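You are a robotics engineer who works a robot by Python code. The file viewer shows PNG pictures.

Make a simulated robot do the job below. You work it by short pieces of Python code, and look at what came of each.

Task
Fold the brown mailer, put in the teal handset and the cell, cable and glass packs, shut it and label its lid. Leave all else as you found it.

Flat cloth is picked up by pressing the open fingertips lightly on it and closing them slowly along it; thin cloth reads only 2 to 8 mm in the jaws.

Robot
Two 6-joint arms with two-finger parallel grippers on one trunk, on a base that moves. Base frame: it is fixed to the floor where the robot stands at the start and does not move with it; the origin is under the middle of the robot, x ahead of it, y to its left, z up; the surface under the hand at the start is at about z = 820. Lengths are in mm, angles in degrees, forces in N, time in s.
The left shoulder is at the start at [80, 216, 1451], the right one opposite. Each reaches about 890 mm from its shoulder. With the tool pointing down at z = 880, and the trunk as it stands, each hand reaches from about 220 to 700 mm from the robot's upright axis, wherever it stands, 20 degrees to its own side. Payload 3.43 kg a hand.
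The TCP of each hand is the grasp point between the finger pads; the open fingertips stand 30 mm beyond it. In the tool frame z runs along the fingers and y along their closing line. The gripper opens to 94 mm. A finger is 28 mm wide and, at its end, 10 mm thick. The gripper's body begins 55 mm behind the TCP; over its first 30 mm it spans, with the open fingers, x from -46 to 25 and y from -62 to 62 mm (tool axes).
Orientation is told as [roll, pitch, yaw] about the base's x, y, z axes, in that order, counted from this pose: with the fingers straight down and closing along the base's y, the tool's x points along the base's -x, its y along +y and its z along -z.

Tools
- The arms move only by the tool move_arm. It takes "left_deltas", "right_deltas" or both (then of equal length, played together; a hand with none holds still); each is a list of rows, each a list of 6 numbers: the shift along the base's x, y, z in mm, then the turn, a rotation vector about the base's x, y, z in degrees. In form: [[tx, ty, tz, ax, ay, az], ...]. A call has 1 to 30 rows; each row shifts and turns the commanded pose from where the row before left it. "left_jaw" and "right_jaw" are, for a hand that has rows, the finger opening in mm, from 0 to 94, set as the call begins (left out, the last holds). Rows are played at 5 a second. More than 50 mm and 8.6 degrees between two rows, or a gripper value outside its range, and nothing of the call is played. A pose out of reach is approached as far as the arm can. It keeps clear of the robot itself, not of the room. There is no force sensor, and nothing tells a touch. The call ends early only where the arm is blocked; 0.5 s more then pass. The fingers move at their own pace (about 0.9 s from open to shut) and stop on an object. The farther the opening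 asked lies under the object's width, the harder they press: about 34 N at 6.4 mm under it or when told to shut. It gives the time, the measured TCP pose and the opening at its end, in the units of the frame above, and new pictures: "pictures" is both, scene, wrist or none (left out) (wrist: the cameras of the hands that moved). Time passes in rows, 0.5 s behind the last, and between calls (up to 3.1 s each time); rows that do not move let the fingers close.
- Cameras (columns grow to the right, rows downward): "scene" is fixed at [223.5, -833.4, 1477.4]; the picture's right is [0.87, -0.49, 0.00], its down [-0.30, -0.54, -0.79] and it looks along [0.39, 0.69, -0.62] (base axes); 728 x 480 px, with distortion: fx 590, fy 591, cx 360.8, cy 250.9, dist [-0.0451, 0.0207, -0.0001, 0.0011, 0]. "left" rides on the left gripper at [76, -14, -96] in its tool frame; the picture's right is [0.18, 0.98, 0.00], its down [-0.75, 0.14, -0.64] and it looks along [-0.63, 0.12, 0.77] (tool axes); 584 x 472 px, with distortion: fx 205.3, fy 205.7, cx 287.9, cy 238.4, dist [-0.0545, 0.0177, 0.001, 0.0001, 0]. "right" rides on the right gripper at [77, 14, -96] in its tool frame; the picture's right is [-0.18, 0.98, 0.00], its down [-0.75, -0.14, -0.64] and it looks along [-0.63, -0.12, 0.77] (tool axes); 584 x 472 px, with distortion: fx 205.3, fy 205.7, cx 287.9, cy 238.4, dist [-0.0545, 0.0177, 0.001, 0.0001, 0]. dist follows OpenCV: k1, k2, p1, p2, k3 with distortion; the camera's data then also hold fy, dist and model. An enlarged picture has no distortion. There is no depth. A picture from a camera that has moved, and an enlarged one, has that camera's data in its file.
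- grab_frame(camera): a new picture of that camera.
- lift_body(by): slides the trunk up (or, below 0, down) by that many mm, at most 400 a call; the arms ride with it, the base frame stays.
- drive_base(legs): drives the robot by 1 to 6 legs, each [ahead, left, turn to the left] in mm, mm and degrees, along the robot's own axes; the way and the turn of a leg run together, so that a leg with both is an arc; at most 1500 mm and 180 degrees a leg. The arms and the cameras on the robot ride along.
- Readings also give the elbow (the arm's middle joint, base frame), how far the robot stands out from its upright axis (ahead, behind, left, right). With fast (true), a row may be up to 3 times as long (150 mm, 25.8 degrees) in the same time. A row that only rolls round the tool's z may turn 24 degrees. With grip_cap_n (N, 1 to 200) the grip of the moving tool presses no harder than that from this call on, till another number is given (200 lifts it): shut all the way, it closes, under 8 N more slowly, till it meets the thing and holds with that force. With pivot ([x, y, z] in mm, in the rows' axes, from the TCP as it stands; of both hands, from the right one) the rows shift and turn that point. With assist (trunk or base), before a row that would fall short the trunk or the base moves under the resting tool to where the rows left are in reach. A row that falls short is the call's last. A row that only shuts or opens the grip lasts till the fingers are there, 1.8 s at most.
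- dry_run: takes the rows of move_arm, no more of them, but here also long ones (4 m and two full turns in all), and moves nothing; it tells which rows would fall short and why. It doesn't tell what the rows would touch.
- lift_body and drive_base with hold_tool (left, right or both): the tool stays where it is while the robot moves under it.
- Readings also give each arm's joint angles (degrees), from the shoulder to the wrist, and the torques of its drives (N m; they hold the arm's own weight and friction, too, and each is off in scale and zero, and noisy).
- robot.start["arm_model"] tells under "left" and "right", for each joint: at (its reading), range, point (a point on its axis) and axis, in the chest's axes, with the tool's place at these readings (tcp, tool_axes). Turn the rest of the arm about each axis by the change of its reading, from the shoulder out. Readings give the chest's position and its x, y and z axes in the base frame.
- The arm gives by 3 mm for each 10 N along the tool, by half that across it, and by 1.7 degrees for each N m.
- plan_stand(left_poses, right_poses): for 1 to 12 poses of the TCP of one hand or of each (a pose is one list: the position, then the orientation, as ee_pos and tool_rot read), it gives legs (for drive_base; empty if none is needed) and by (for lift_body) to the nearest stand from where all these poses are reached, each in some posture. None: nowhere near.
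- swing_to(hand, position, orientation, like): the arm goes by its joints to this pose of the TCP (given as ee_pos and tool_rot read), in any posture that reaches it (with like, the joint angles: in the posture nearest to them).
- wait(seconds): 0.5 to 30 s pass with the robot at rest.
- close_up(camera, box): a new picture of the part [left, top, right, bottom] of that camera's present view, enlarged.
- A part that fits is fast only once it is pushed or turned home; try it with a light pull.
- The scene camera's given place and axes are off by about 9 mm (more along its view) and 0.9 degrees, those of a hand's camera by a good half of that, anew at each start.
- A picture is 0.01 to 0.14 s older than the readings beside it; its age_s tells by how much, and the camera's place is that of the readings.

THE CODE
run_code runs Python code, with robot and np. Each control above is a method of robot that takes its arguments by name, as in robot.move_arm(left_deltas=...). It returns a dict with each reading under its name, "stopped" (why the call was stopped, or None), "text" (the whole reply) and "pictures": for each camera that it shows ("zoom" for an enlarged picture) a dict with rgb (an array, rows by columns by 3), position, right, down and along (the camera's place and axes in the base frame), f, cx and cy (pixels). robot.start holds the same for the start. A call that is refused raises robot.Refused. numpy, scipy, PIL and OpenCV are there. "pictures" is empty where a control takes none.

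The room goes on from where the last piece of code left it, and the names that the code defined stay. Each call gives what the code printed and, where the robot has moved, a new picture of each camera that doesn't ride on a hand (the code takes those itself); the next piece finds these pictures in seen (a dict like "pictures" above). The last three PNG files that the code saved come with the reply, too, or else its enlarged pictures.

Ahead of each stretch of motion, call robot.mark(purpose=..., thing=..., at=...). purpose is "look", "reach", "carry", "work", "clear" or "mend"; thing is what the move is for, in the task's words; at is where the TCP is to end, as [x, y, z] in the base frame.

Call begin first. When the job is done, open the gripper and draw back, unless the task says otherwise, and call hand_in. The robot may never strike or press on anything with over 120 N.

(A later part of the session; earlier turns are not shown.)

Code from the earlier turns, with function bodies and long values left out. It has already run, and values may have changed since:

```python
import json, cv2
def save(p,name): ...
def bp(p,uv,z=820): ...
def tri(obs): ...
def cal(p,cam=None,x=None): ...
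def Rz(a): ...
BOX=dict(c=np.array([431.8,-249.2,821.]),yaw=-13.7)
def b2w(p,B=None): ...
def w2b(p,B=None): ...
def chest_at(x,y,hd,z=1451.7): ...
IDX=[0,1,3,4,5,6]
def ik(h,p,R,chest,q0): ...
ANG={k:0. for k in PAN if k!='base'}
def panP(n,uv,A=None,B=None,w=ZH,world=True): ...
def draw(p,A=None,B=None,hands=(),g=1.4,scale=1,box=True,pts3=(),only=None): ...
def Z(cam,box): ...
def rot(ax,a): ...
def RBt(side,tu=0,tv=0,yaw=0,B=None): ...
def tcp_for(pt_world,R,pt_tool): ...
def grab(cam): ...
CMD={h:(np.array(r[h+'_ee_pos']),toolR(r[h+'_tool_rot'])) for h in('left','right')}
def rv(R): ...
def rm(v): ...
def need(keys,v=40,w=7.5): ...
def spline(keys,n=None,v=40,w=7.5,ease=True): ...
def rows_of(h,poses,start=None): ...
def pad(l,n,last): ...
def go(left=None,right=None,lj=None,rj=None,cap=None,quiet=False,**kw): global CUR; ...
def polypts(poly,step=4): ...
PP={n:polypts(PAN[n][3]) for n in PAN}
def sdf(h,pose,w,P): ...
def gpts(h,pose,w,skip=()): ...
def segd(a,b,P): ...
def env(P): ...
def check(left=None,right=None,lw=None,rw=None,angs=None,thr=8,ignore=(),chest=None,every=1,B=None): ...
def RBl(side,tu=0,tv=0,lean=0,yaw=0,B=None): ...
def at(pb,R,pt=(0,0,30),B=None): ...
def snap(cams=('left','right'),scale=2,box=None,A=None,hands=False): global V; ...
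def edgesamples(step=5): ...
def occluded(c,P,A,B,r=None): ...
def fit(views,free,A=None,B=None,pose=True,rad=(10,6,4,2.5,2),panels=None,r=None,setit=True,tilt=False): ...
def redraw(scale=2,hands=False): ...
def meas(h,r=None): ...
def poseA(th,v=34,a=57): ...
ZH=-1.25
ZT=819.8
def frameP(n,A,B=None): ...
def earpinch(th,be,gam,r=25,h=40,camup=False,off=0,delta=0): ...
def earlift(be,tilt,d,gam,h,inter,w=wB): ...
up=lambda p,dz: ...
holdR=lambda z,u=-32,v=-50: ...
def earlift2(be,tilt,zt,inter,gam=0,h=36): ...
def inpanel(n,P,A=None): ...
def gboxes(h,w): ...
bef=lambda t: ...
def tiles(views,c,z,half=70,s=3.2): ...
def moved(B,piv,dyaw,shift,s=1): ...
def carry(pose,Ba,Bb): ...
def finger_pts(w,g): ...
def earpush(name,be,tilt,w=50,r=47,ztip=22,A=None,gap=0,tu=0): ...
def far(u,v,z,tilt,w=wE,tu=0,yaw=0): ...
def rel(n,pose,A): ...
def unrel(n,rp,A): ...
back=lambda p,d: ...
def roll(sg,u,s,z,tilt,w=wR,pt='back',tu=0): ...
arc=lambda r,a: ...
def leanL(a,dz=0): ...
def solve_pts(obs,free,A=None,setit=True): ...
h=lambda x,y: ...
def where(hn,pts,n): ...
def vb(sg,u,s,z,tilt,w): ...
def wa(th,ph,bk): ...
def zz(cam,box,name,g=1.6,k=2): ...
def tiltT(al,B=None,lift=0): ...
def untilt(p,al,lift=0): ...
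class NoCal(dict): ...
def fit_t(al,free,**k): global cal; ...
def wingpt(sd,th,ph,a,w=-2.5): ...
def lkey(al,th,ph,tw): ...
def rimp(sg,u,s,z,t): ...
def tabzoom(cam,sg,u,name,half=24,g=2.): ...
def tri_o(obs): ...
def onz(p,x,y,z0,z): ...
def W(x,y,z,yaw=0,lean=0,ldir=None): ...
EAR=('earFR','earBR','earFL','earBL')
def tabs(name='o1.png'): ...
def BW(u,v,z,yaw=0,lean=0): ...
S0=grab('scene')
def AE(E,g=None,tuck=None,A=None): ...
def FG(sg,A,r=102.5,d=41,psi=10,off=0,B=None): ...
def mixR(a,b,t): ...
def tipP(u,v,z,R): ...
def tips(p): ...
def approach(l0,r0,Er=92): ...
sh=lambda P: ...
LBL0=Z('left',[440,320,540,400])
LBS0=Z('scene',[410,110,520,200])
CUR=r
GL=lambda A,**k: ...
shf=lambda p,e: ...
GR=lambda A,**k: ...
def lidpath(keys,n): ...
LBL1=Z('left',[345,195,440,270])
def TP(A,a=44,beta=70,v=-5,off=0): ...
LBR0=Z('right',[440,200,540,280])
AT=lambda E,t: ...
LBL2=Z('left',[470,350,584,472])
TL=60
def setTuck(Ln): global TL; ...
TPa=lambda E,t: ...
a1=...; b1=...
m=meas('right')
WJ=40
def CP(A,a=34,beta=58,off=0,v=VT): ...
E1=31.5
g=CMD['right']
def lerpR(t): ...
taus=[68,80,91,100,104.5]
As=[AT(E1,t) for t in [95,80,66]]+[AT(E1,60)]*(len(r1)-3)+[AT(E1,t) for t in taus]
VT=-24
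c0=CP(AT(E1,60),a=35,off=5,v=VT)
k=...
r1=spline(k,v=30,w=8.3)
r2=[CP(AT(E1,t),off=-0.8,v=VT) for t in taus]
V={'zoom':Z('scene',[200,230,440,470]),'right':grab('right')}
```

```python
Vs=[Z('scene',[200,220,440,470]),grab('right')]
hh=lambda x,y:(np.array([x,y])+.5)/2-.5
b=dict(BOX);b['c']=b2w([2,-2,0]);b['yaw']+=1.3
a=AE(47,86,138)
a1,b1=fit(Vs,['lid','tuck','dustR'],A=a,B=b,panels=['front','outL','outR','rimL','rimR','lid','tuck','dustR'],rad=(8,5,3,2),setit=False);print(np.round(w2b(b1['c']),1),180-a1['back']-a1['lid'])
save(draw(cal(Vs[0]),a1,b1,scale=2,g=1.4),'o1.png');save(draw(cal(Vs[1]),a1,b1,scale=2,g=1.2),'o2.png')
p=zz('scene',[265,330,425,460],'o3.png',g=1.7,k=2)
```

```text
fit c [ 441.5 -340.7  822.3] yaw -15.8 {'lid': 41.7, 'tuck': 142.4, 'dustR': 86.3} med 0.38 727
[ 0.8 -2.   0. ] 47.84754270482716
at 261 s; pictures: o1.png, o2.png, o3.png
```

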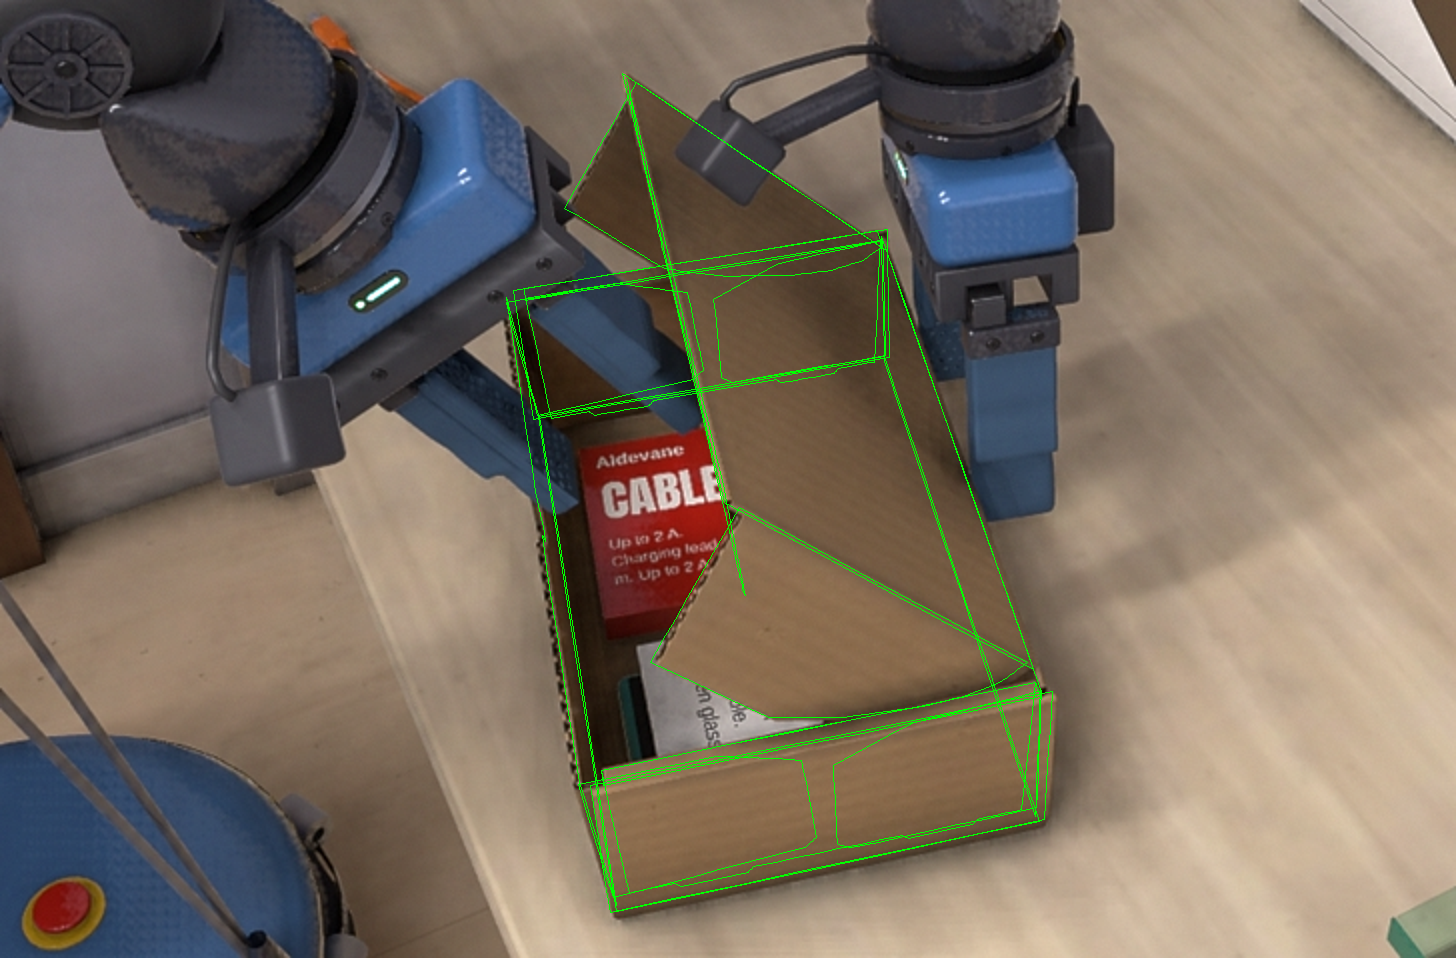

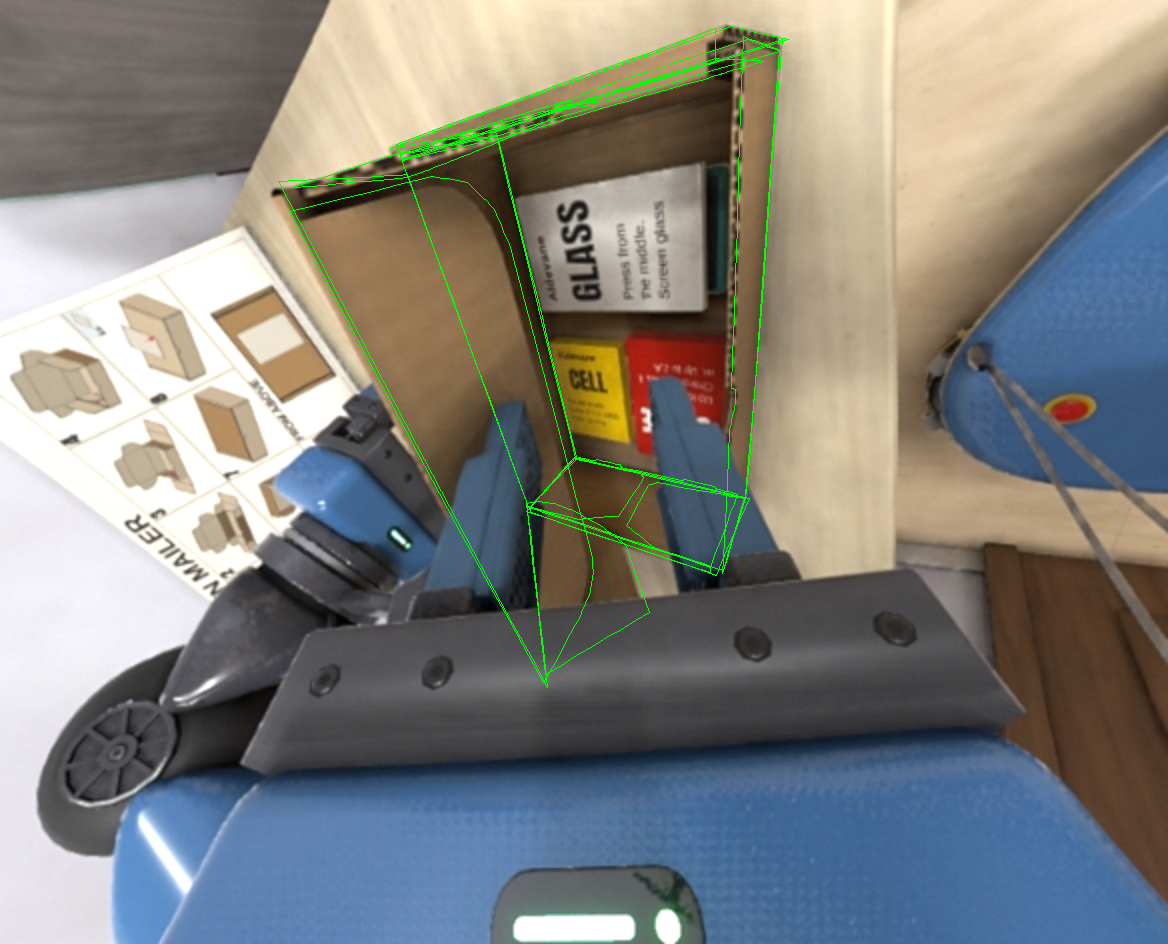

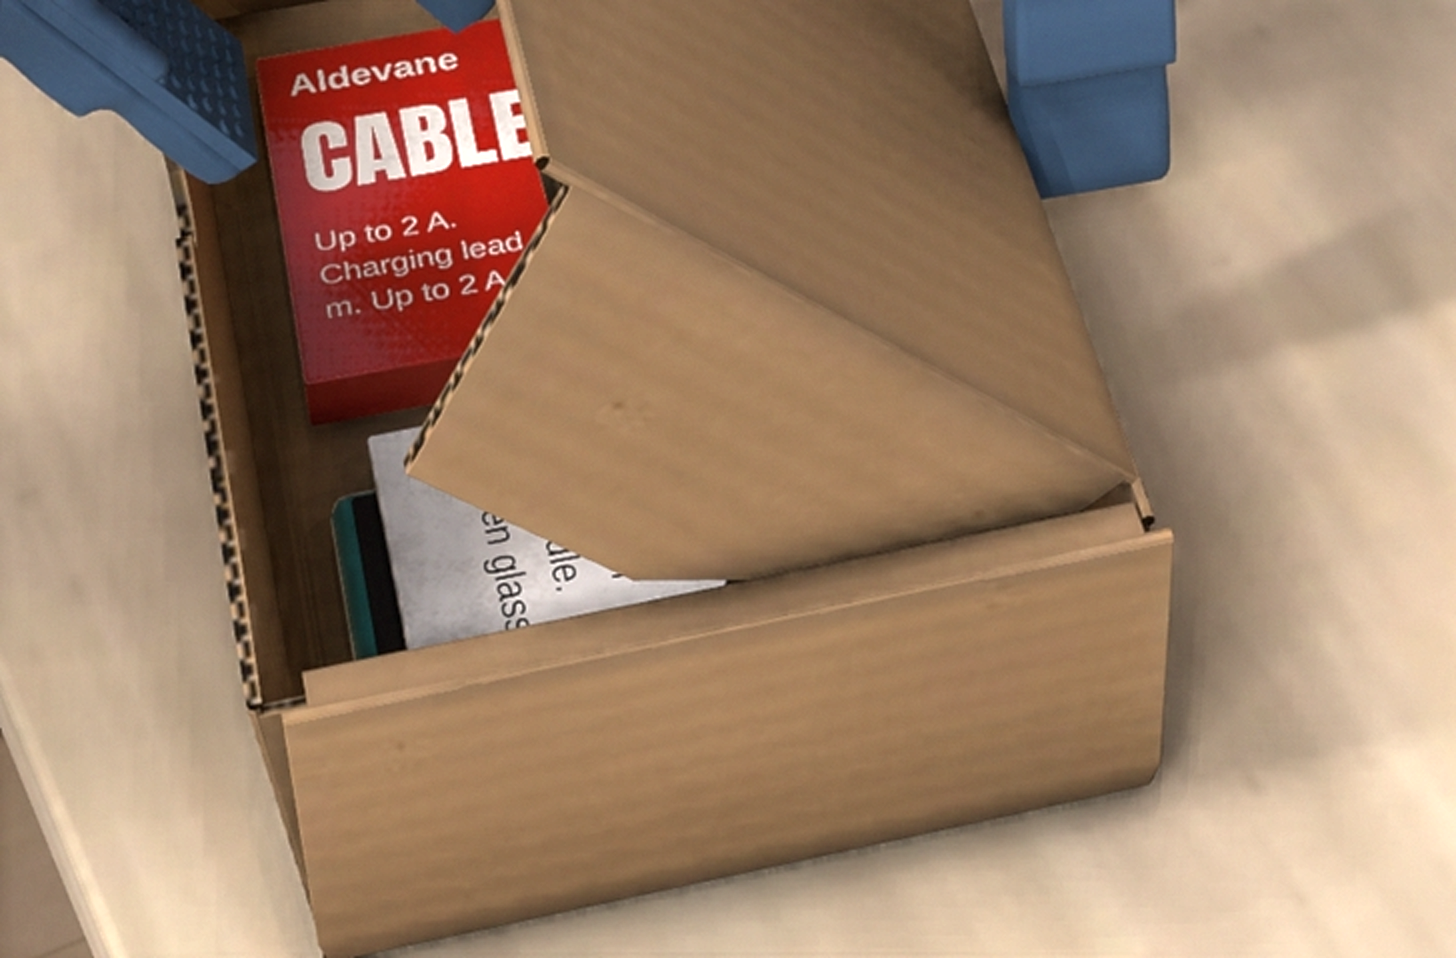

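```python
BOX.update(b1);ANG.update(a1);ANG['dustL']=87
print('left cam to lid',sdf('left',meas('left'),76,panP('lid',PP['lid'])))
g=CMD['right'];E2=48.0
Rh=RBt((0,-1),tu=-18)
bc=lambda u,z,R,v=-24:(tcp_for(b2w([u,v,z]),R,(0,-WJ/2-10,30)),R)
print(np.round(w2b(g[0]+g[1]@[0,-30,30]),1),np.round(panP('lid',[280,0],world=False),1))
hov=up(CP(AT(E2,82),a=32,beta=72,v=-24),9)
print(np.round(w2b(hov[0]+hov[1]@[0,-20,30]),1),np.round(w2b(hov[0]+hov[1]@[0,20,30]),1))
k=[g,bc(-42,137,mixR(g[1],Rh,0.2)),bc(-60,155,mixR(g[1],Rh,0.45)),bc(-45,178,mixR(g[1],Rh,0.75)),hov]
r1=spline(k,v=18,w=7)
print(len(r1),[np.round(w2b(p[0]+p[1]@[0,-30,30])) for p in r1])
As=[AT(E2,t) for t in [125,105,90,80]]+[AT(E2,80)]*10
check(None,r1,76,40,angs=As,ignore=EAR+('back',),thr=8)
```

```text
left cam to lid (np.float64(-1.6511550395915577), 'cam')
[-18.7 -21.5 134.8] [-24.3   0.  171.1]
[-12.8 -24.  176.2] [-50.8 -24.  163.8]
8 [array([-30., -23., 135.]), array([-46., -24., 139.]), array([-59., -24., 152.]), array([-56., -24., 167.]), array([-45., -24., 178.]), array([-30., -24., 179.]), array([-12., -24., 180.]), array([ -3., -24., 179.])]
 0 |L J[-17  40  40   9 -74  32] lid:cam -2.7 tuck:cam 4.5 |R J[-19  -3 110  -1 -77 -88] tuck:tip -0.0 |hands 29
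 1 |L J[-17  40  40   9 -74  32] lid:cam -2.7 tuck:cam 4.6 |R J[-19  -4 113  -1 -81 -89] tuck:tip 1.3
 2 |L J[-17  40  40   9 -74  32] lid:cam -2.7 tuck:cam 4.7 |R J[-18  -4 117   0 -87 -89]
 3 |L J[-17  40  40   9 -74  32] lid:cam -2.7 tuck:cam 4.8 |R J[-18  -1 118   0 -93 -90]
 4 |L J[-17  40  40   9 -74  32] lid:cam -2.7 tuck:cam 4.8 |R J[-18   3 116   0 -98 -90] |hands 36
 5 |L J[-17  40  40   9 -74  32] lid:cam -2.7 tuck:cam 4.8 |R J[-18   6 113   0 -99 -90] |hands 28
 6 |L J[-17  40  40   9 -74  32] lid:cam -2.7 tuck:cam 4.8 |R J[ -18   10  109    0 -100  -90] lid:tip 5.7 tuck:tip 5.5 |hands 25
 7 |L J[-17  40  40   9 -74  32] lid:cam -2.7 tuck:cam 4.8 |R J[ -18   12  107    0 -100  -90] |hands 24
at 261 s; pictures: none, as the robot has not moved
```

```python
k=[g,bc(-42,136,mixR(g[1],Rh,0.2)),bc(-63,154,mixR(g[1],Rh,0.45)),bc(-45,183,mixR(g[1],Rh,0.75)),up(hov,3)]
r1=spline(k,v=18,w=7)
robot.mark(purpose='mend',thing='lid of the brown mailer (it rose; taking its corner anew)',at=[float(x) for x in r1[-1][0]])
go(right=r1);ANG.update(AT(E2,84))
V={'zoom':Z('scene',[200,220,440,470]),'right':grab('right')}
redraw()
```

```text
t 263.5 stopped None
  left [ 531.5 -338.3  893.5] [-10.2, 0.2, -17.9] w 76.2 B [86.  26.8 71.2] err [0.6 1.3 1.7] rot 0.5 
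     q [-16.7, 39.0, 0.0, 41.0, 8.9, -74.8, 31.1] tq [0.28, 17.92, 1.25, 5.09, -0.08, 0.28, 0.12]
  right [ 396.4 -352.8 1022.3] [-18.3, 0.5, 74.3] w 39.8 B [-40.1 -23.9 200. ] err [ 1.  -0.2 -1.5] rot 0.6 
     q [-18.5, 11.4, 0.0, 107.3, -0.4, -100.3, -90.3] tq [-0.59, 12.8, -0.25, 6.97, 0.05, 0.61, 0.12]
  chest [0.1, -0.5, 1444.9] [-1.5, -1.2, -34.4]
at 264 s; pictures: scene, o1.png, o2.png
```

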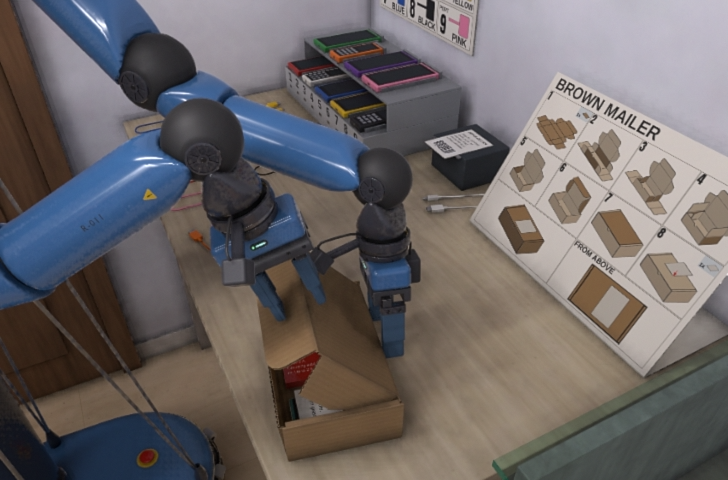

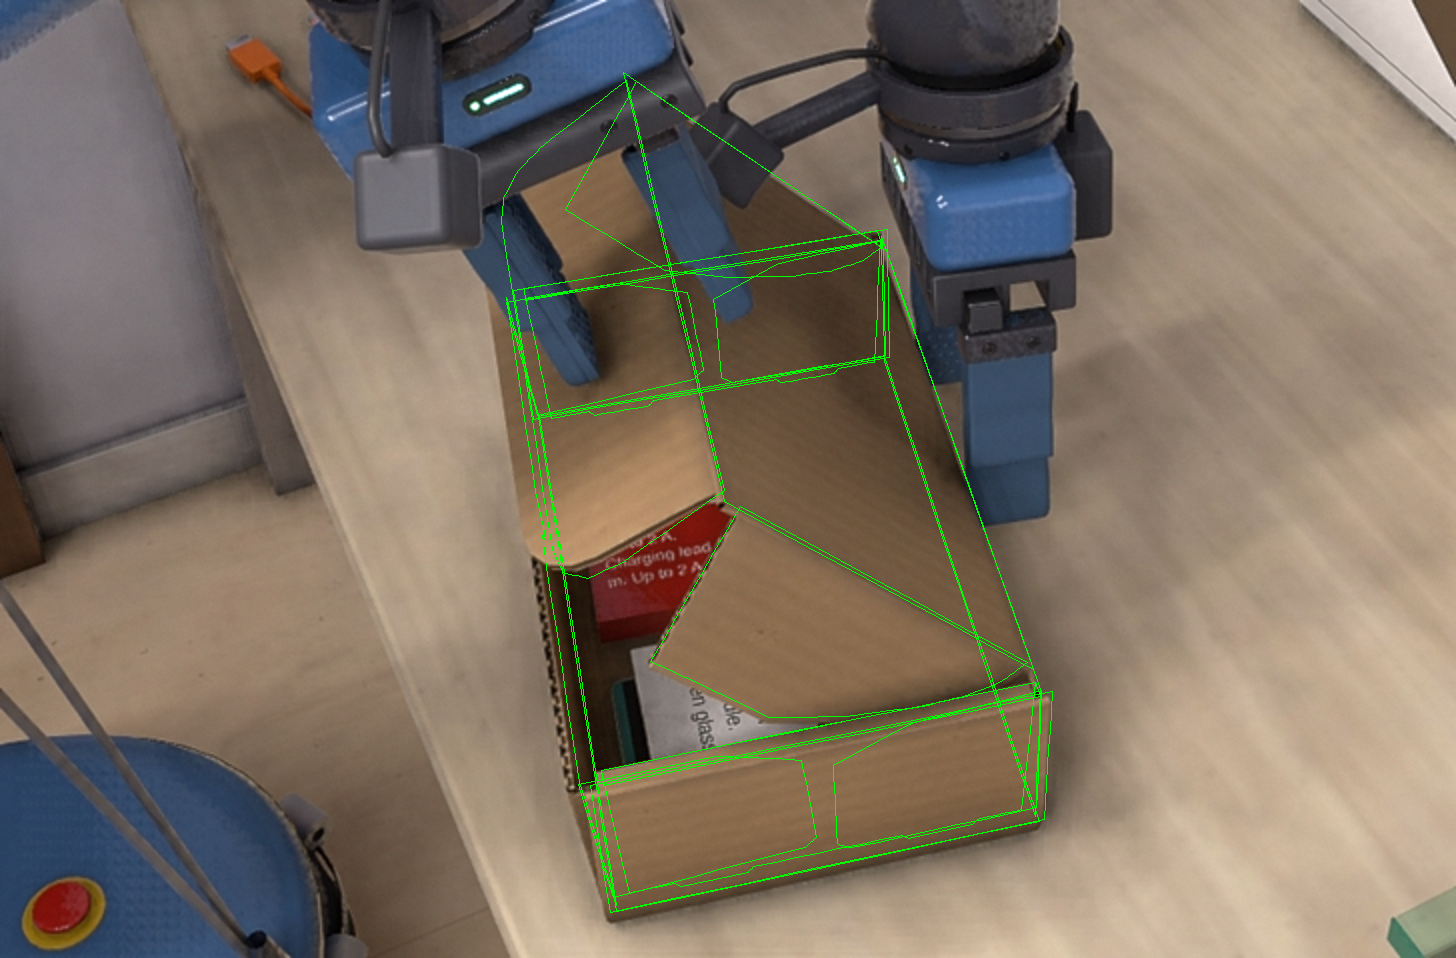

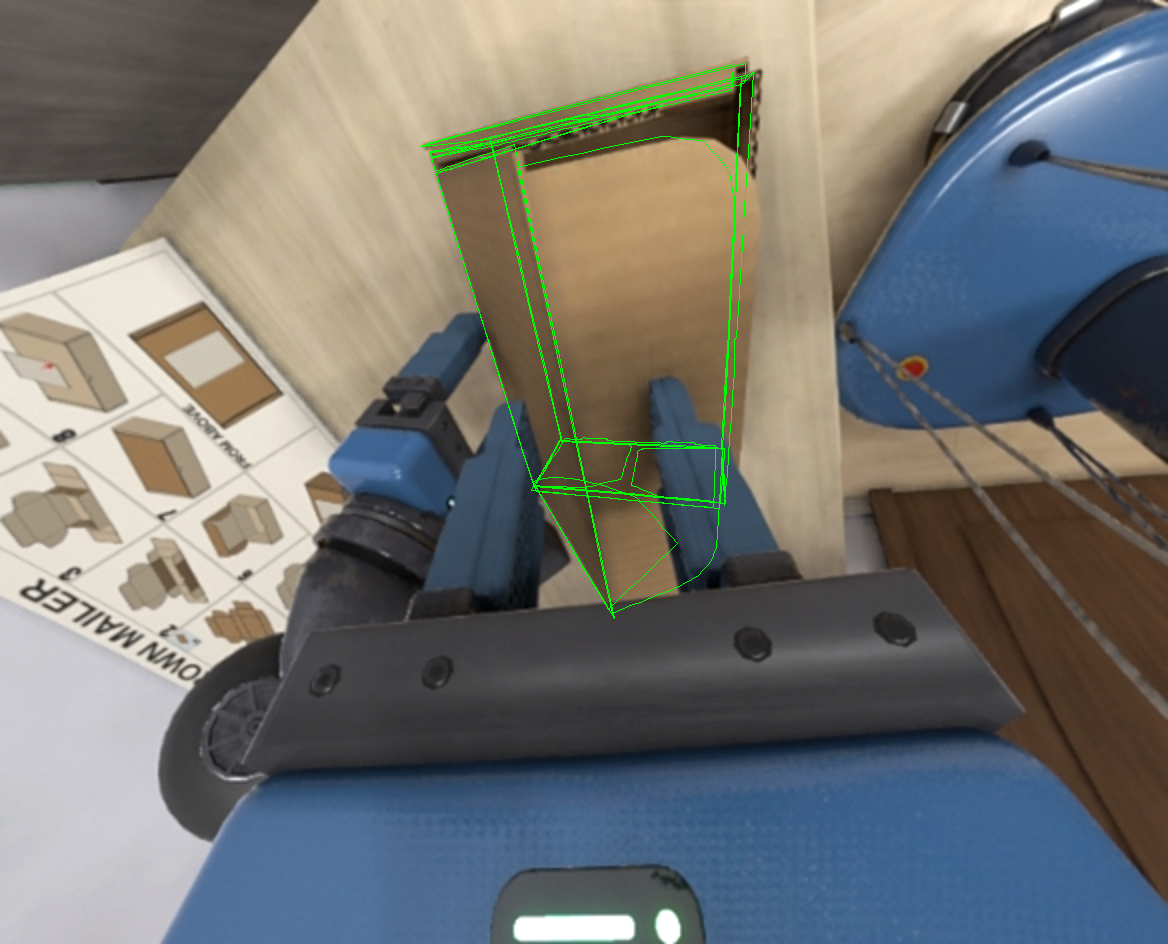

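```python
b=dict(BOX);b['c']=b2w([-2,-1,0])
a1,b1=fit(list(V.values()),['lid','tuck'],A=AT(47.5,74),B=b,panels=['front','outL','outR','rimL','rimR','lid','tuck'],rad=(5,3,2),setit=False);print(np.round(w2b(b1['c']),1),180-a1['back']-a1['lid'])
BOX.update(b1);ANG.update(a1);E2=180-a1['back']-a1['lid']
CQ=lambda E,t,**k:CP(AT(E,t),**{**dict(a=34,beta=E+26.5,off=-1.5,v=-23),**k})
ET=[(E2,78),(E2,90),(E2-.5,100),(E2-2.5,104.5),(41,105),(36.5,105),(32,105),(29,105),(27.5,105)]
r2=[CQ(E,t) for E,t in ET]
check(None,r2,76,40,angs=[AT(E,t) for E,t in ET],ignore=EAR+('back',),thr=5)
robot.mark(purpose='work',thing='lid and tuck flap of the brown mailer (shut)',at=[float(x) for x in CQ(19,105)[0]])
go(right=r2);ANG.update(AT(*ET[-1]))
V={'zoom':Z('scene',[200,220,440,470]),'right':grab('right')}
redraw()
where('right',[(20,30)],'tuck');where('right',[(-20,30)],'lid')
```

```text
fit c [ 439.8 -340.9  822.3] yaw -15.7 {'lid': 41.1, 'tuck': 72.5} med 0.44 526
[-1.6 -0.7  0. ] 48.442656716884976
 0 |L J[-17  39  40   9 -74  32] lid:cam -3.5 |R J[ -18   13  104    0 -102  -90] lid:tip 3.3 tuck:tip 0.7 |hands 22
 1 |L J[-17  39  40   9 -74  32] lid:cam -3.5 |R J[ -18   13  103    0 -101  -90] lid:tip 2.8 tuck:tip 1.0 |hands 21
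 2 |L J[-17  39  40   9 -74  32] lid:cam -2.9 |R J[-18  13 102   0 -99 -90] lid:tip 2.9 tuck:tip 1.2 |hands 22
 3 |L J[-17  39  40   9 -74  32] lid:cam 0.1 |R J[-18  11 103   0 -96 -90] lid:tip 3.9 tuck:tip 1.3 |hands 22
 4 |L J[-17  39  40   9 -74  32] lid:tip 1.8 |R J[-18   7 106   0 -90 -90] lid:tip 3.9 tuck:tip 1.3 |hands 22
 5 |L J[-17  39  40   9 -74  32] lid:tip 1.8 |R J[-18   3 107   0 -83 -90] lid:tip 3.9 tuck:tip 1.3 |hands 22
 6 |L J[-17  39  40   9 -74  32] lid:tip 1.7 |R J[-18  -1 109   0 -76 -90] lid:tip 3.9 tuck:tip 1.3 |hands 23
 7 |L J[-17  39  40   9 -74  32] lid:tip 1.7 |R J[-18  -3 109   0 -71 -90] lid:tip 3.9 tuck:tip 1.3 |hands 26
 8 |L J[-17  39  40   9 -74  32] lid:tip 1.7 |R J[-18  -5 109   0 -68 -90] lid:tip 3.9 tuck:tip 1.3 |hands 28
t 265.7 stopped None
  left [ 531.2 -338.4  893.6] [-10.2, 0.2, -17.9] w 76.2 B [87.3 27.2 71.3] err [0.3 1.2 1.8] rot 0.5 
     q [-16.7, 39.0, 0.0, 41.0, 8.9, -74.8, 31.2] tq [0.0, 17.14, 1.24, 5.2, -0.1, 0.21, 0.1]
  right [ 372.3 -344.7  956.7] [-36.4, -0.1, 74.2] w 40.1 B [-63.9 -21.9 134.4] err [-0.8  1.4 -0.5] rot 0.4 
     q [-18.2, -4.8, 0.0, 108.8, 0.3, -67.8, -90.5] tq [0.21, 7.94, -0.08, 5.61, 0.09, 0.81, 0.08]
  chest [-0.4, -0.6, 1444.9] [-1.5, -1.2, -34.4]
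20 30 [-62.2 -21.8  98.4] [314.7 -21.8  -1.8]
-20 30 [-30.  -21.9 122.1] [253.9 -21.9  -3.5]
at 266 s; pictures: scene, o1.png, o2.png
```

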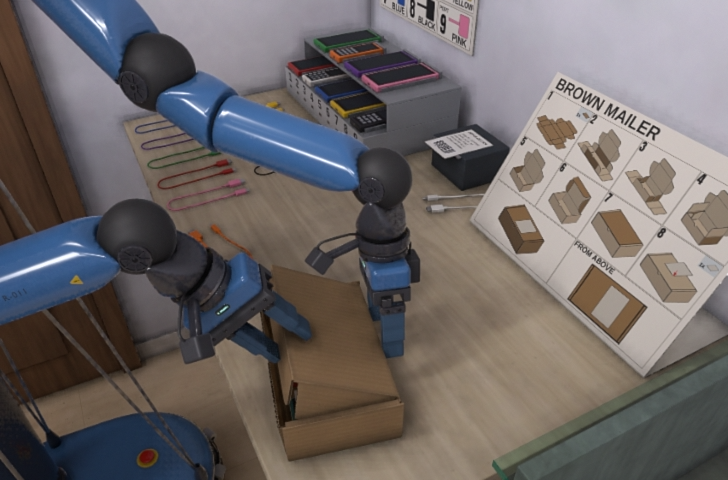

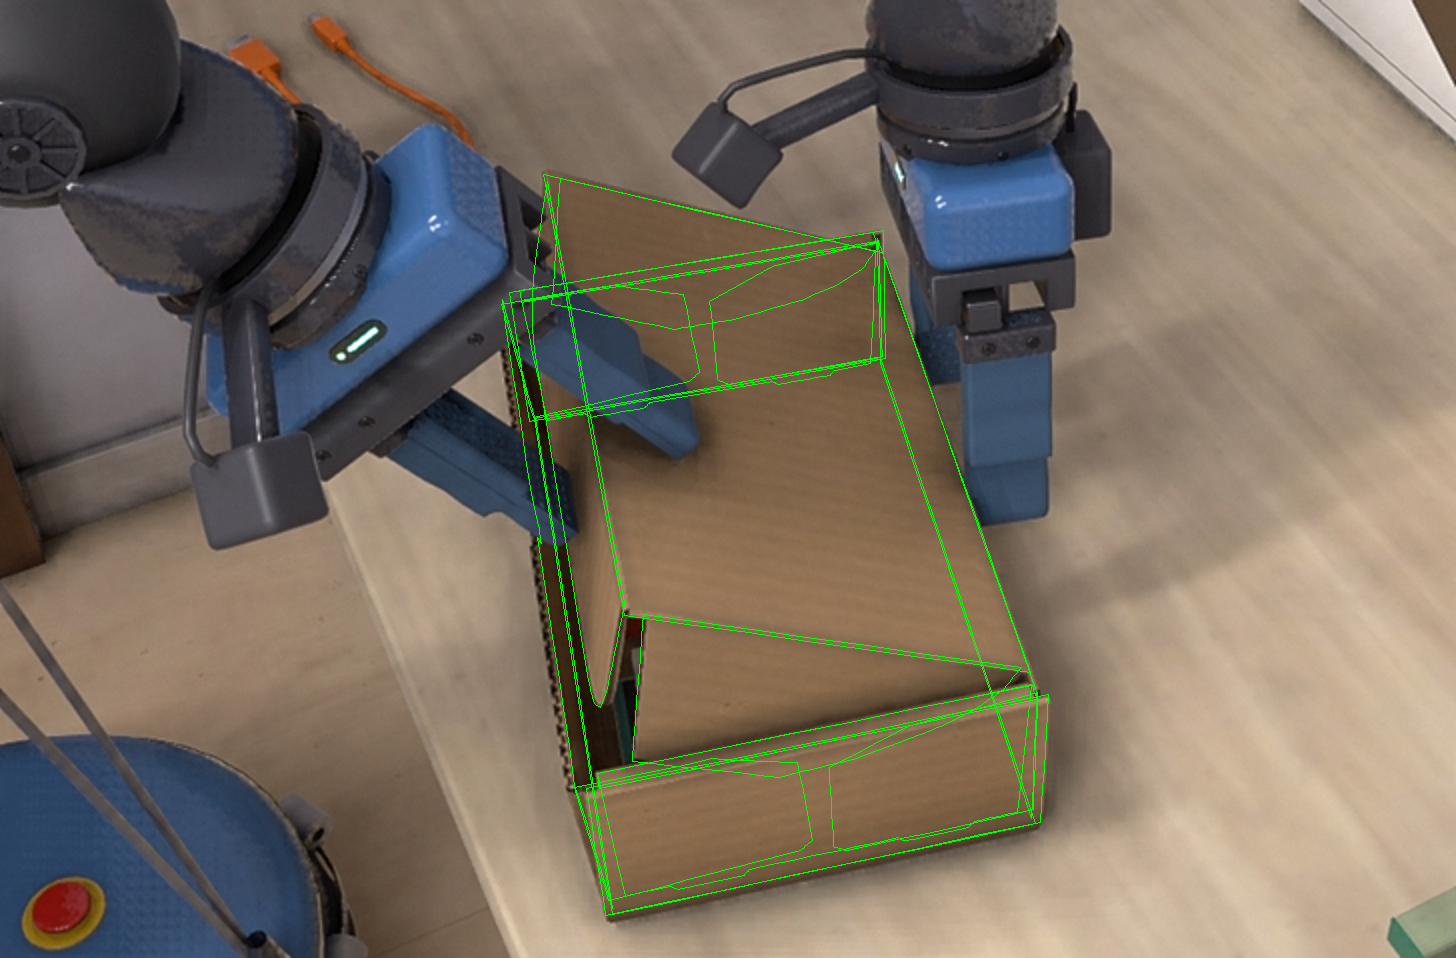

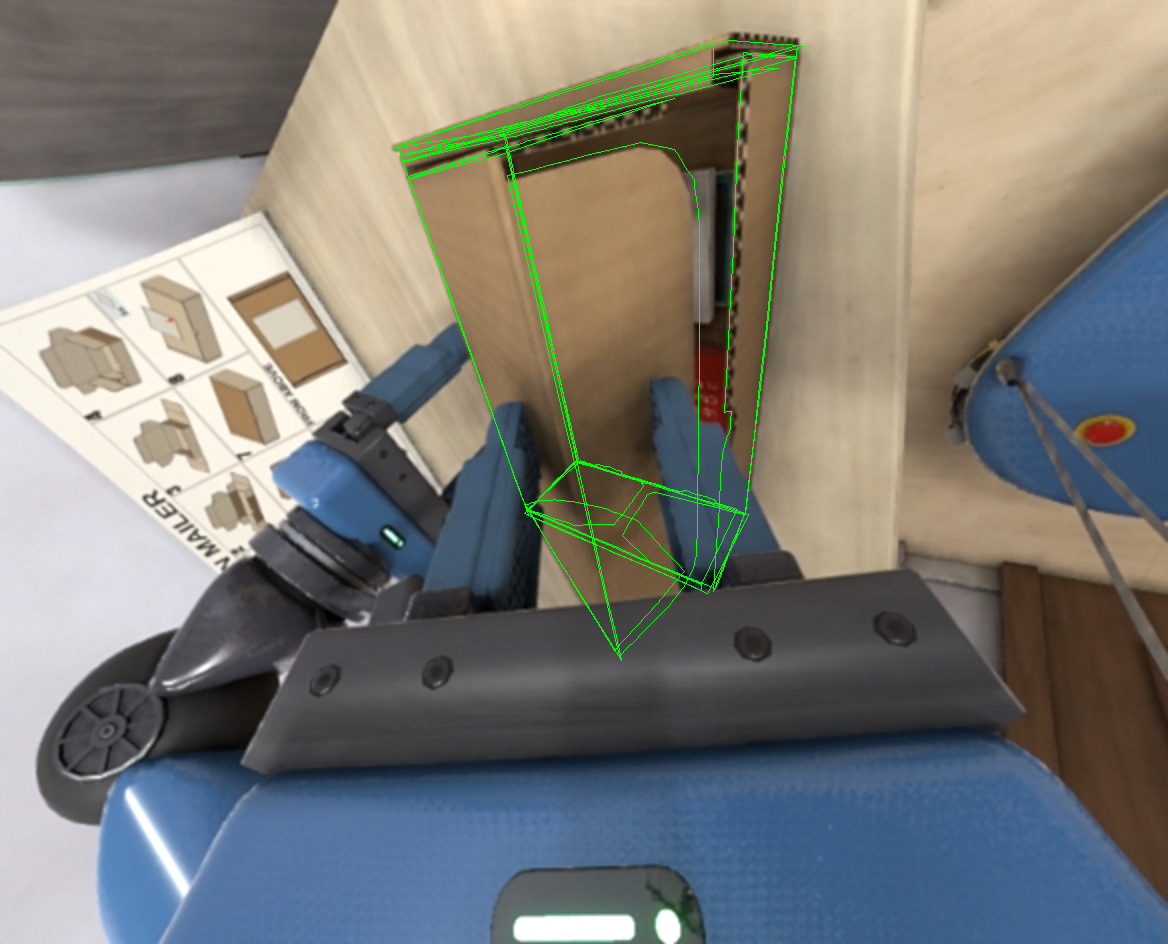

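```python
hh=lambda x,y:(np.array([x,y],float)+.5)/2-.5
S_,L1_,L0_=cal(LBS0),cal(LBL1),cal(LBL0)
obs={'FL':[(S_,hh(300,340)),(L1_,hh(910,637)),(L0_,hh(896,509))],'FR':[(S_,hh(513,517)),(L1_,hh(548,598)),(L0_,hh(436,507))],
'BR':[(S_,hh(1023,376)),(L1_,hh(341,697))],'BL':[(S_,hh(797,211)),(L1_,hh(638,730)),(L0_,hh(532,699))]}
LC={}
for k_,o in obs.items():
    LC[k_],e=tri(o);print(k_,np.round(LC[k_],1),e)
print([round(np.linalg.norm(LC[a]-LC[b]),1) for a,b in(('FL','FR'),('FR','BR'),('BR','BL'),('BL','FL'))])
save(cv2.resize(LBR0['rgb'],None,fx=2,fy=2,interpolation=cv2.INTER_CUBIC),'o1.png')
save(draw(cal(LBL2),scale=2,g=1,box=False,pts3=list(LC.values())),'o2.png')
HS=Z('scene',[330,80,540,240]);save(draw(cal(HS),scale=2,g=1.3,box=False,pts3=list(LC.values())),'o3.png')
```

```text
FL [862.8  56.  889.9] [2.0, 2.7, 3.1]
FR [858.7 -20.4 890.1] [1.8, 2.3, 2.9]
BR [971.5 -28.8 893.2] [1.3, 1.3]
BL [978.   50.2 890.5] [1.9, 2.9, 3.2]
[np.float64(76.5), np.float64(113.1), np.float64(79.2), np.float64(115.3)]
at 266 s; pictures: o1.png, o2.png, o3.png
```

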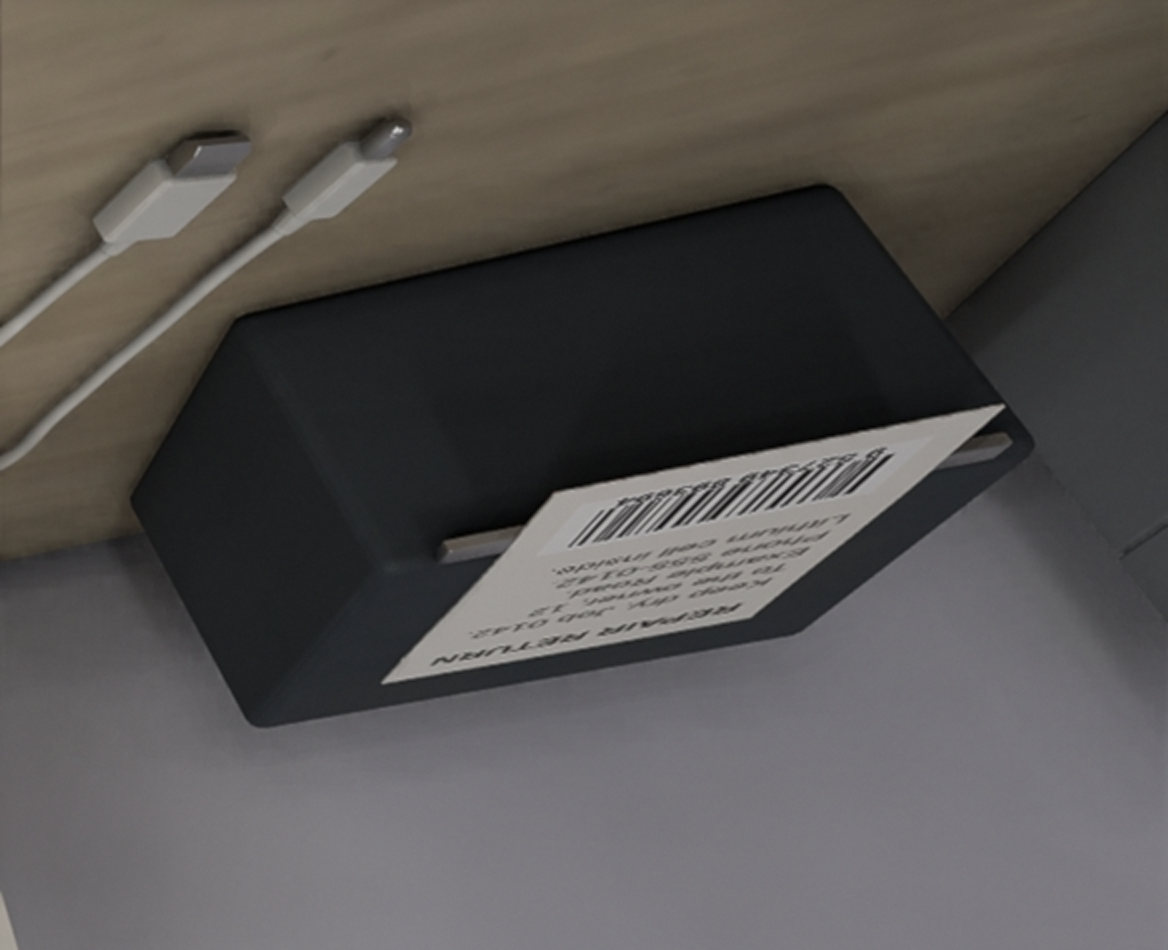

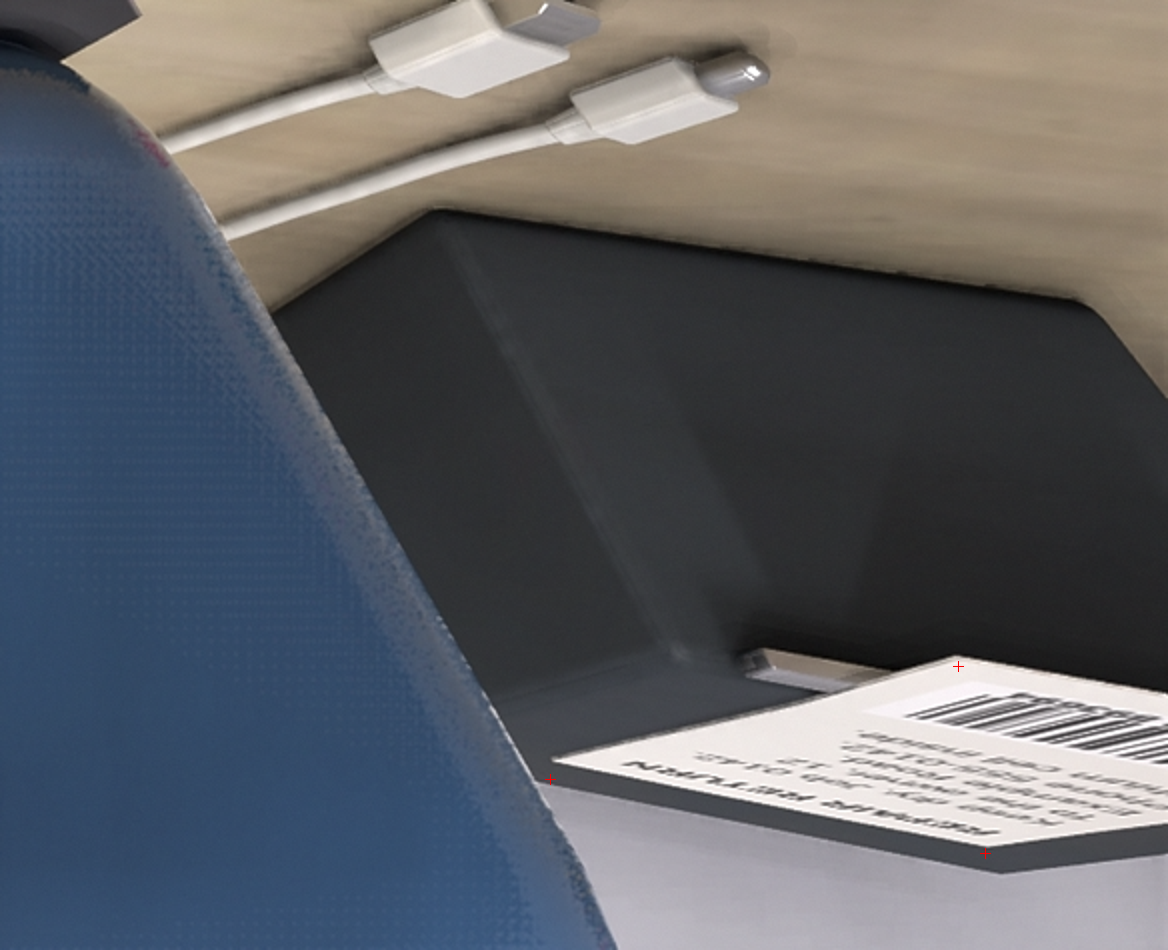

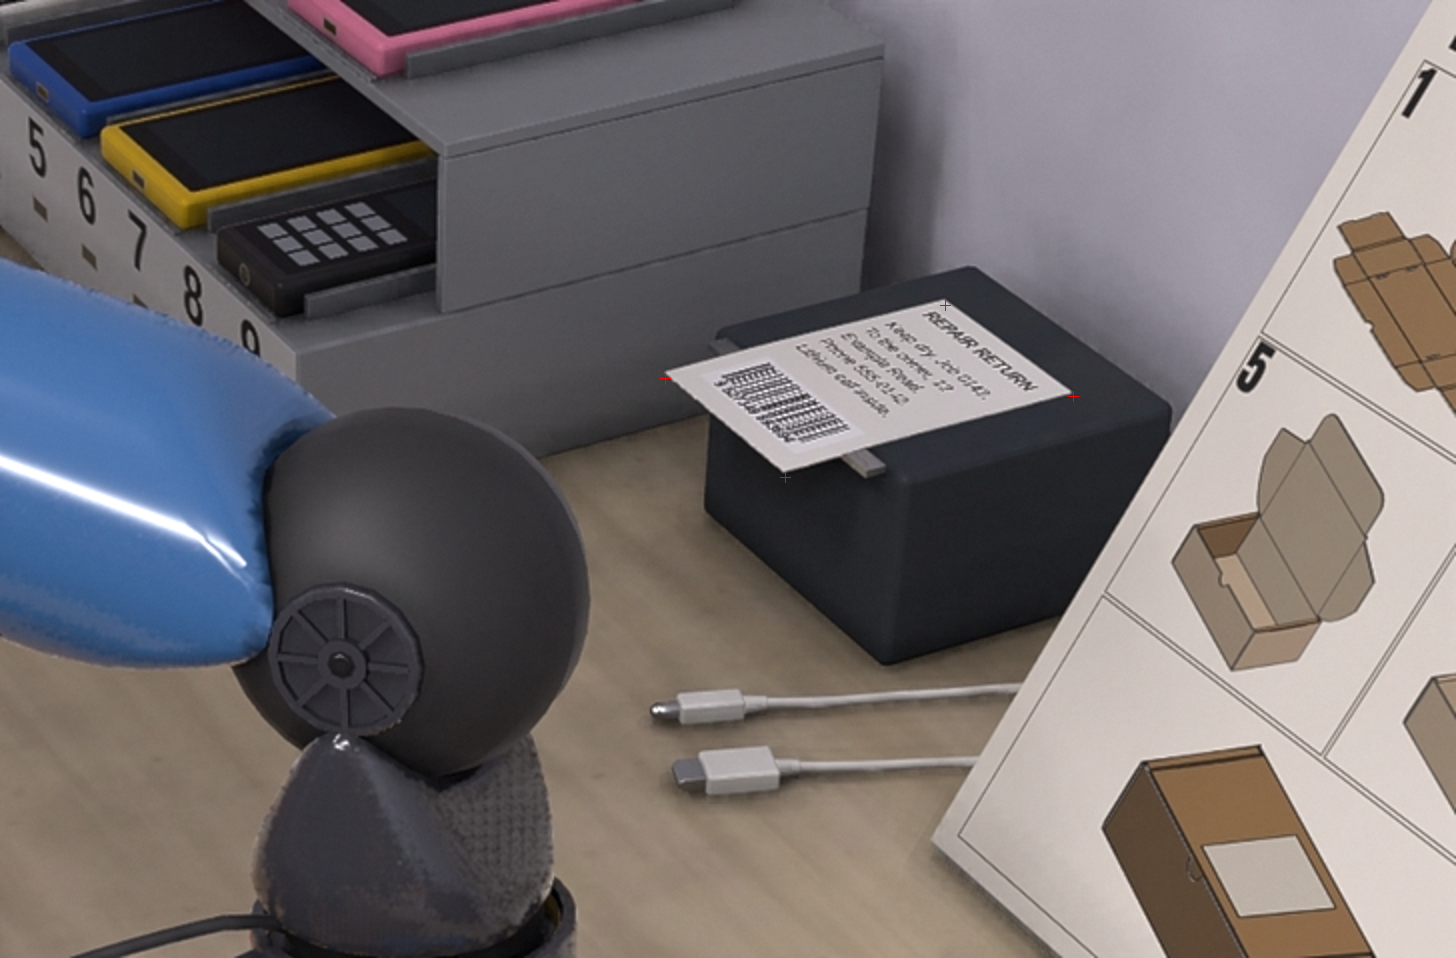

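```python
def RH(yaw,pitch=0,cam=-1):
    "hand pointing along heading yaw, nose down by pitch, closing line upright; cam=-1: camera on the right"
    z=np.array([1.,0,0]);x=np.array([0,cam,0.]);return Rz(yaw)@rot([0,1,0],pitch)@np.c_[x,np.cross(z,x),z]
LE=np.array([860.5,18,890.]);LY=-3.5
def LP(d,dz=0,pitch=0,cam=-1):
    R=RH(LY,pitch,cam);return (tcp_for(LE+Rz(LY)@[d,0,0]+[0,0,dz],R,(0,0,30)),R)
def PL(u,z,pitch=7,cam=-1,v=-20): return at([u,v,z],RH(BOX['yaw'],pitch,cam))
for cam in (-1,1):
  for zc in (1380,1350,1320):
    ch=chest_at(-0.7,-0.3,-34.4,zc);q=np.array(CUR['left_joint angles']);s=''
    seqp=spline([CMD['left'],LP(-50,60,cam=cam)],n=12)+[LP(-40,cam=cam),LP(17,cam=cam)]+spline([LP(-100,60,cam=cam),PL(-40,82,cam=cam)],n=8)+[PL(-70,82,cam=cam)]
    for i,p in enumerate(seqp):
        q,e=ik('left',*p,ch,q)
        if i in(11,13,17,21,22): s+=' %s%s'%(np.round(q[IDX]).astype(int),' SHORT %.0f'%e if e>1 else '')
    print(cam,zc,s)
```

```text
-1 1380  [ 21   7  79 -82 -10 172] SHORT 17 [ 23  20  59 -81  -6 172] SHORT 48 [-24  -8  96 -80 -48 172] SHORT 22 [-57   9  78 -76 -73 172] SHORT 40 [-61   8  79 -76 -77 172] SHORT 42
-1 1350  [ 20   7  83 -82 -10 172] SHORT 6 [ 23  19  63 -82  -7 172] SHORT 36 [-25  -8  99 -81 -49 172] SHORT 11 [-57   9  81 -78 -75 172] SHORT 27 [-61   8  82 -78 -79 172] SHORT 29
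-1 1320  [ 20   7  87 -70 -11 159] [ 22  18  66 -82  -8 172] SHORT 25 [-25  -8 102 -82 -50 172] [-58  10  83 -80 -76 172] SHORT 15 [-62   9  85 -80 -80 172] SHORT 16
1 1380  [  20    8   74 -124  -13   35] [  22   30   29 -163  -32   75] [-25  -7  90 -91 -50   6] [-58  13  65 -86 -75  11] [-62  12  67 -85 -79  11]
1 1350  [ 20   7  81 -98 -11   8] [  22   24   46 -155  -22   67] [-25  -8  97 -86 -50  -1] [-58  11  73 -84 -76   4] [-62  10  74 -84 -80   4]
1 1320  [ 20   7  87 -70 -11 -21] [  22   21   57 -144  -15   55] [-25  -8 102 -82 -50  -8] [-58  10  80 -83 -77  -2] [-62   9  81 -83 -81  -1]
at 266 s; pictures: none, as the robot has not moved
```

```python
Sc=cal(S0)
print('rack corner',np.round(bp(Sc,hh(728,333),ZT)),'rack back',np.round(bp(Sc,hh(863,290),ZT)))
H_=cal(HS)
print('plugs',np.round(bp(H_,hh(652,712),ZT+3)),np.round(bp(H_,hh(675,778),ZT+3)))
print('printer FR',np.round(bp(H_,hh(888,664),ZT)),'FL',np.round(bp(H_,hh(706,512),ZT)),'board',np.round(bp(H_,hh(935,843),ZT)))
print('bar',np.round(bp(H_,hh(868,470),892)),np.round(bp(H_,hh(885,466),892)),'label FR',np.round(bp(H_,hh(785,471),892.5)),'FL',np.round(bp(H_,hh(665,371),892.5)))
Rr=cal(LBR0)
for k_,px in dict(FR=(553,492),FL=(1004,405),BL=(750,617),BR=(382,684)).items(): obs[k_].append((Rr,hh(*px)))
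for k_,px in dict(FR=(958,656),BL=(988,847),BR=(551,762)).items(): obs[k_].append((cal(LBL2),hh(*px)))
for k_,o in obs.items():
    LC[k_],e=tri(o);print(k_,np.round(LC[k_],1),e)
def LP(d,dz=0,pitch=0,dl=15,side=0):
    R=RH(LY+dl,pitch,1);return (tcp_for(LE+Rz(LY)@[d,side,0]+[0,0,dz],R,(0,0,30)),R)
def PL(u,z,pitch=7,dl=15,v=-20):
    R=Rz(BOX['yaw'])@rot([0,1,0],pitch)@RH(dl,0,1);return at([u,v,z],R)
for dl in (8,15,22):
  for zc in (1345,1320):
    ch=chest_at(-0.7,-0.3,-34.4,zc);q=np.array(CUR['left_joint angles']);s=''
    seqp=spline([CMD['left'],LP(-50,60,dl=dl)],n=12)+[LP(-40,dl=dl),LP(16,dl=dl)]+spline([LP(-100,60,dl=dl),PL(-40,82,dl=dl)],n=8)+[PL(-70,82,dl=dl)]
    for i,p in enumerate(seqp):
        q,e=ik('left',*p,ch,q)
        if i in(11,12,13,17,21,22): s+=' %s%s'%(np.round(q[IDX]).astype(int),' SHORT %.0f'%e if e>1 else '')
    P=gpts('left',LP(16,dl=dl),20);print(dl,zc,s,'max y %.0f'%P[P[:,0]>735,1].max())
```

```text
rack corner [766. 140. 820.] rack back [946. 147. 820.]
plugs [803. -32. 823.] [788. -68. 823.]
printer FR [892. -44. 820.] FL [896.  71. 820.] board [ 842. -135.  820.]
bar [883. -33. 892.] [890. -33. 892.] label FR [859. -20. 892.] FL [863.  57. 892.]
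FL [862.2  55.2 890.9] [1.5, 2.4, 3.8, 2.2]
FR [858.5 -20.6 890.4] [1.7, 2.2, 3.1, 2.2, 1.7]
BR [972.5 -27.6 892.4] [1.3, 1.7, 1.7, 2.3]
BL [977.6  49.9 891. ] [1.7, 2.7, 3.5, 2.5, 1.7]
8 1345  [ 16   9  80 -92 -23   3] [  16   13   63 -120  -26   32] [  18   25   45 -132  -29   45] [-28  -4  93 -86 -61  -2] [-59  17  66 -84 -85   6] [-62  16  67 -83 -88   6] max y 111
8 1320  [ 16   9  85 -82 -23  -9] [  16   12   70 -109  -24   21] [  18   23   54 -121  -25   34] [-28  -4  98 -84 -61  -7] [-59  16  72 -83 -85   1] [-62  15  73 -83 -89   1] max y 111
15 1345  [ 12  11  77 -93 -34   3] [  13   16   59 -111  -36   26] [  15   29   39 -122  -38   39] [-30   0  89 -87 -70  -1] [-59  23  57 -83 -91   9] [-62  22  59 -82 -95   9] max y 95
15 1320  [ 12  11  82 -86 -34  -5] [  13   14   66 -104  -34   17] [  15   26   49 -114  -34   28] [-30   0  94 -85 -70  -6] [-59  21  64 -83 -92   3] [-62  20  65 -83 -95   3] max y 95
22 1345  [  9  14  73 -93 -44   4] [  10   20   54 -107  -46   24] [  12   35   27 -118  -48   39] [-32   5  83 -87 -78   0] [-58  30  45 -81 -97  13] [ -62   28   48  -81 -100   13] max y 66
22 1320  [  9  14  78 -88 -43  -3] [  10   18   61 -101  -44   16] [  12   30   42 -110  -44   27] [-32   4  88 -86 -78  -5] [-58  28  54 -82 -98   7] [ -62   26   56  -82 -101    7] max y 66
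at 266 s; pictures: none, as the robot has not moved
```

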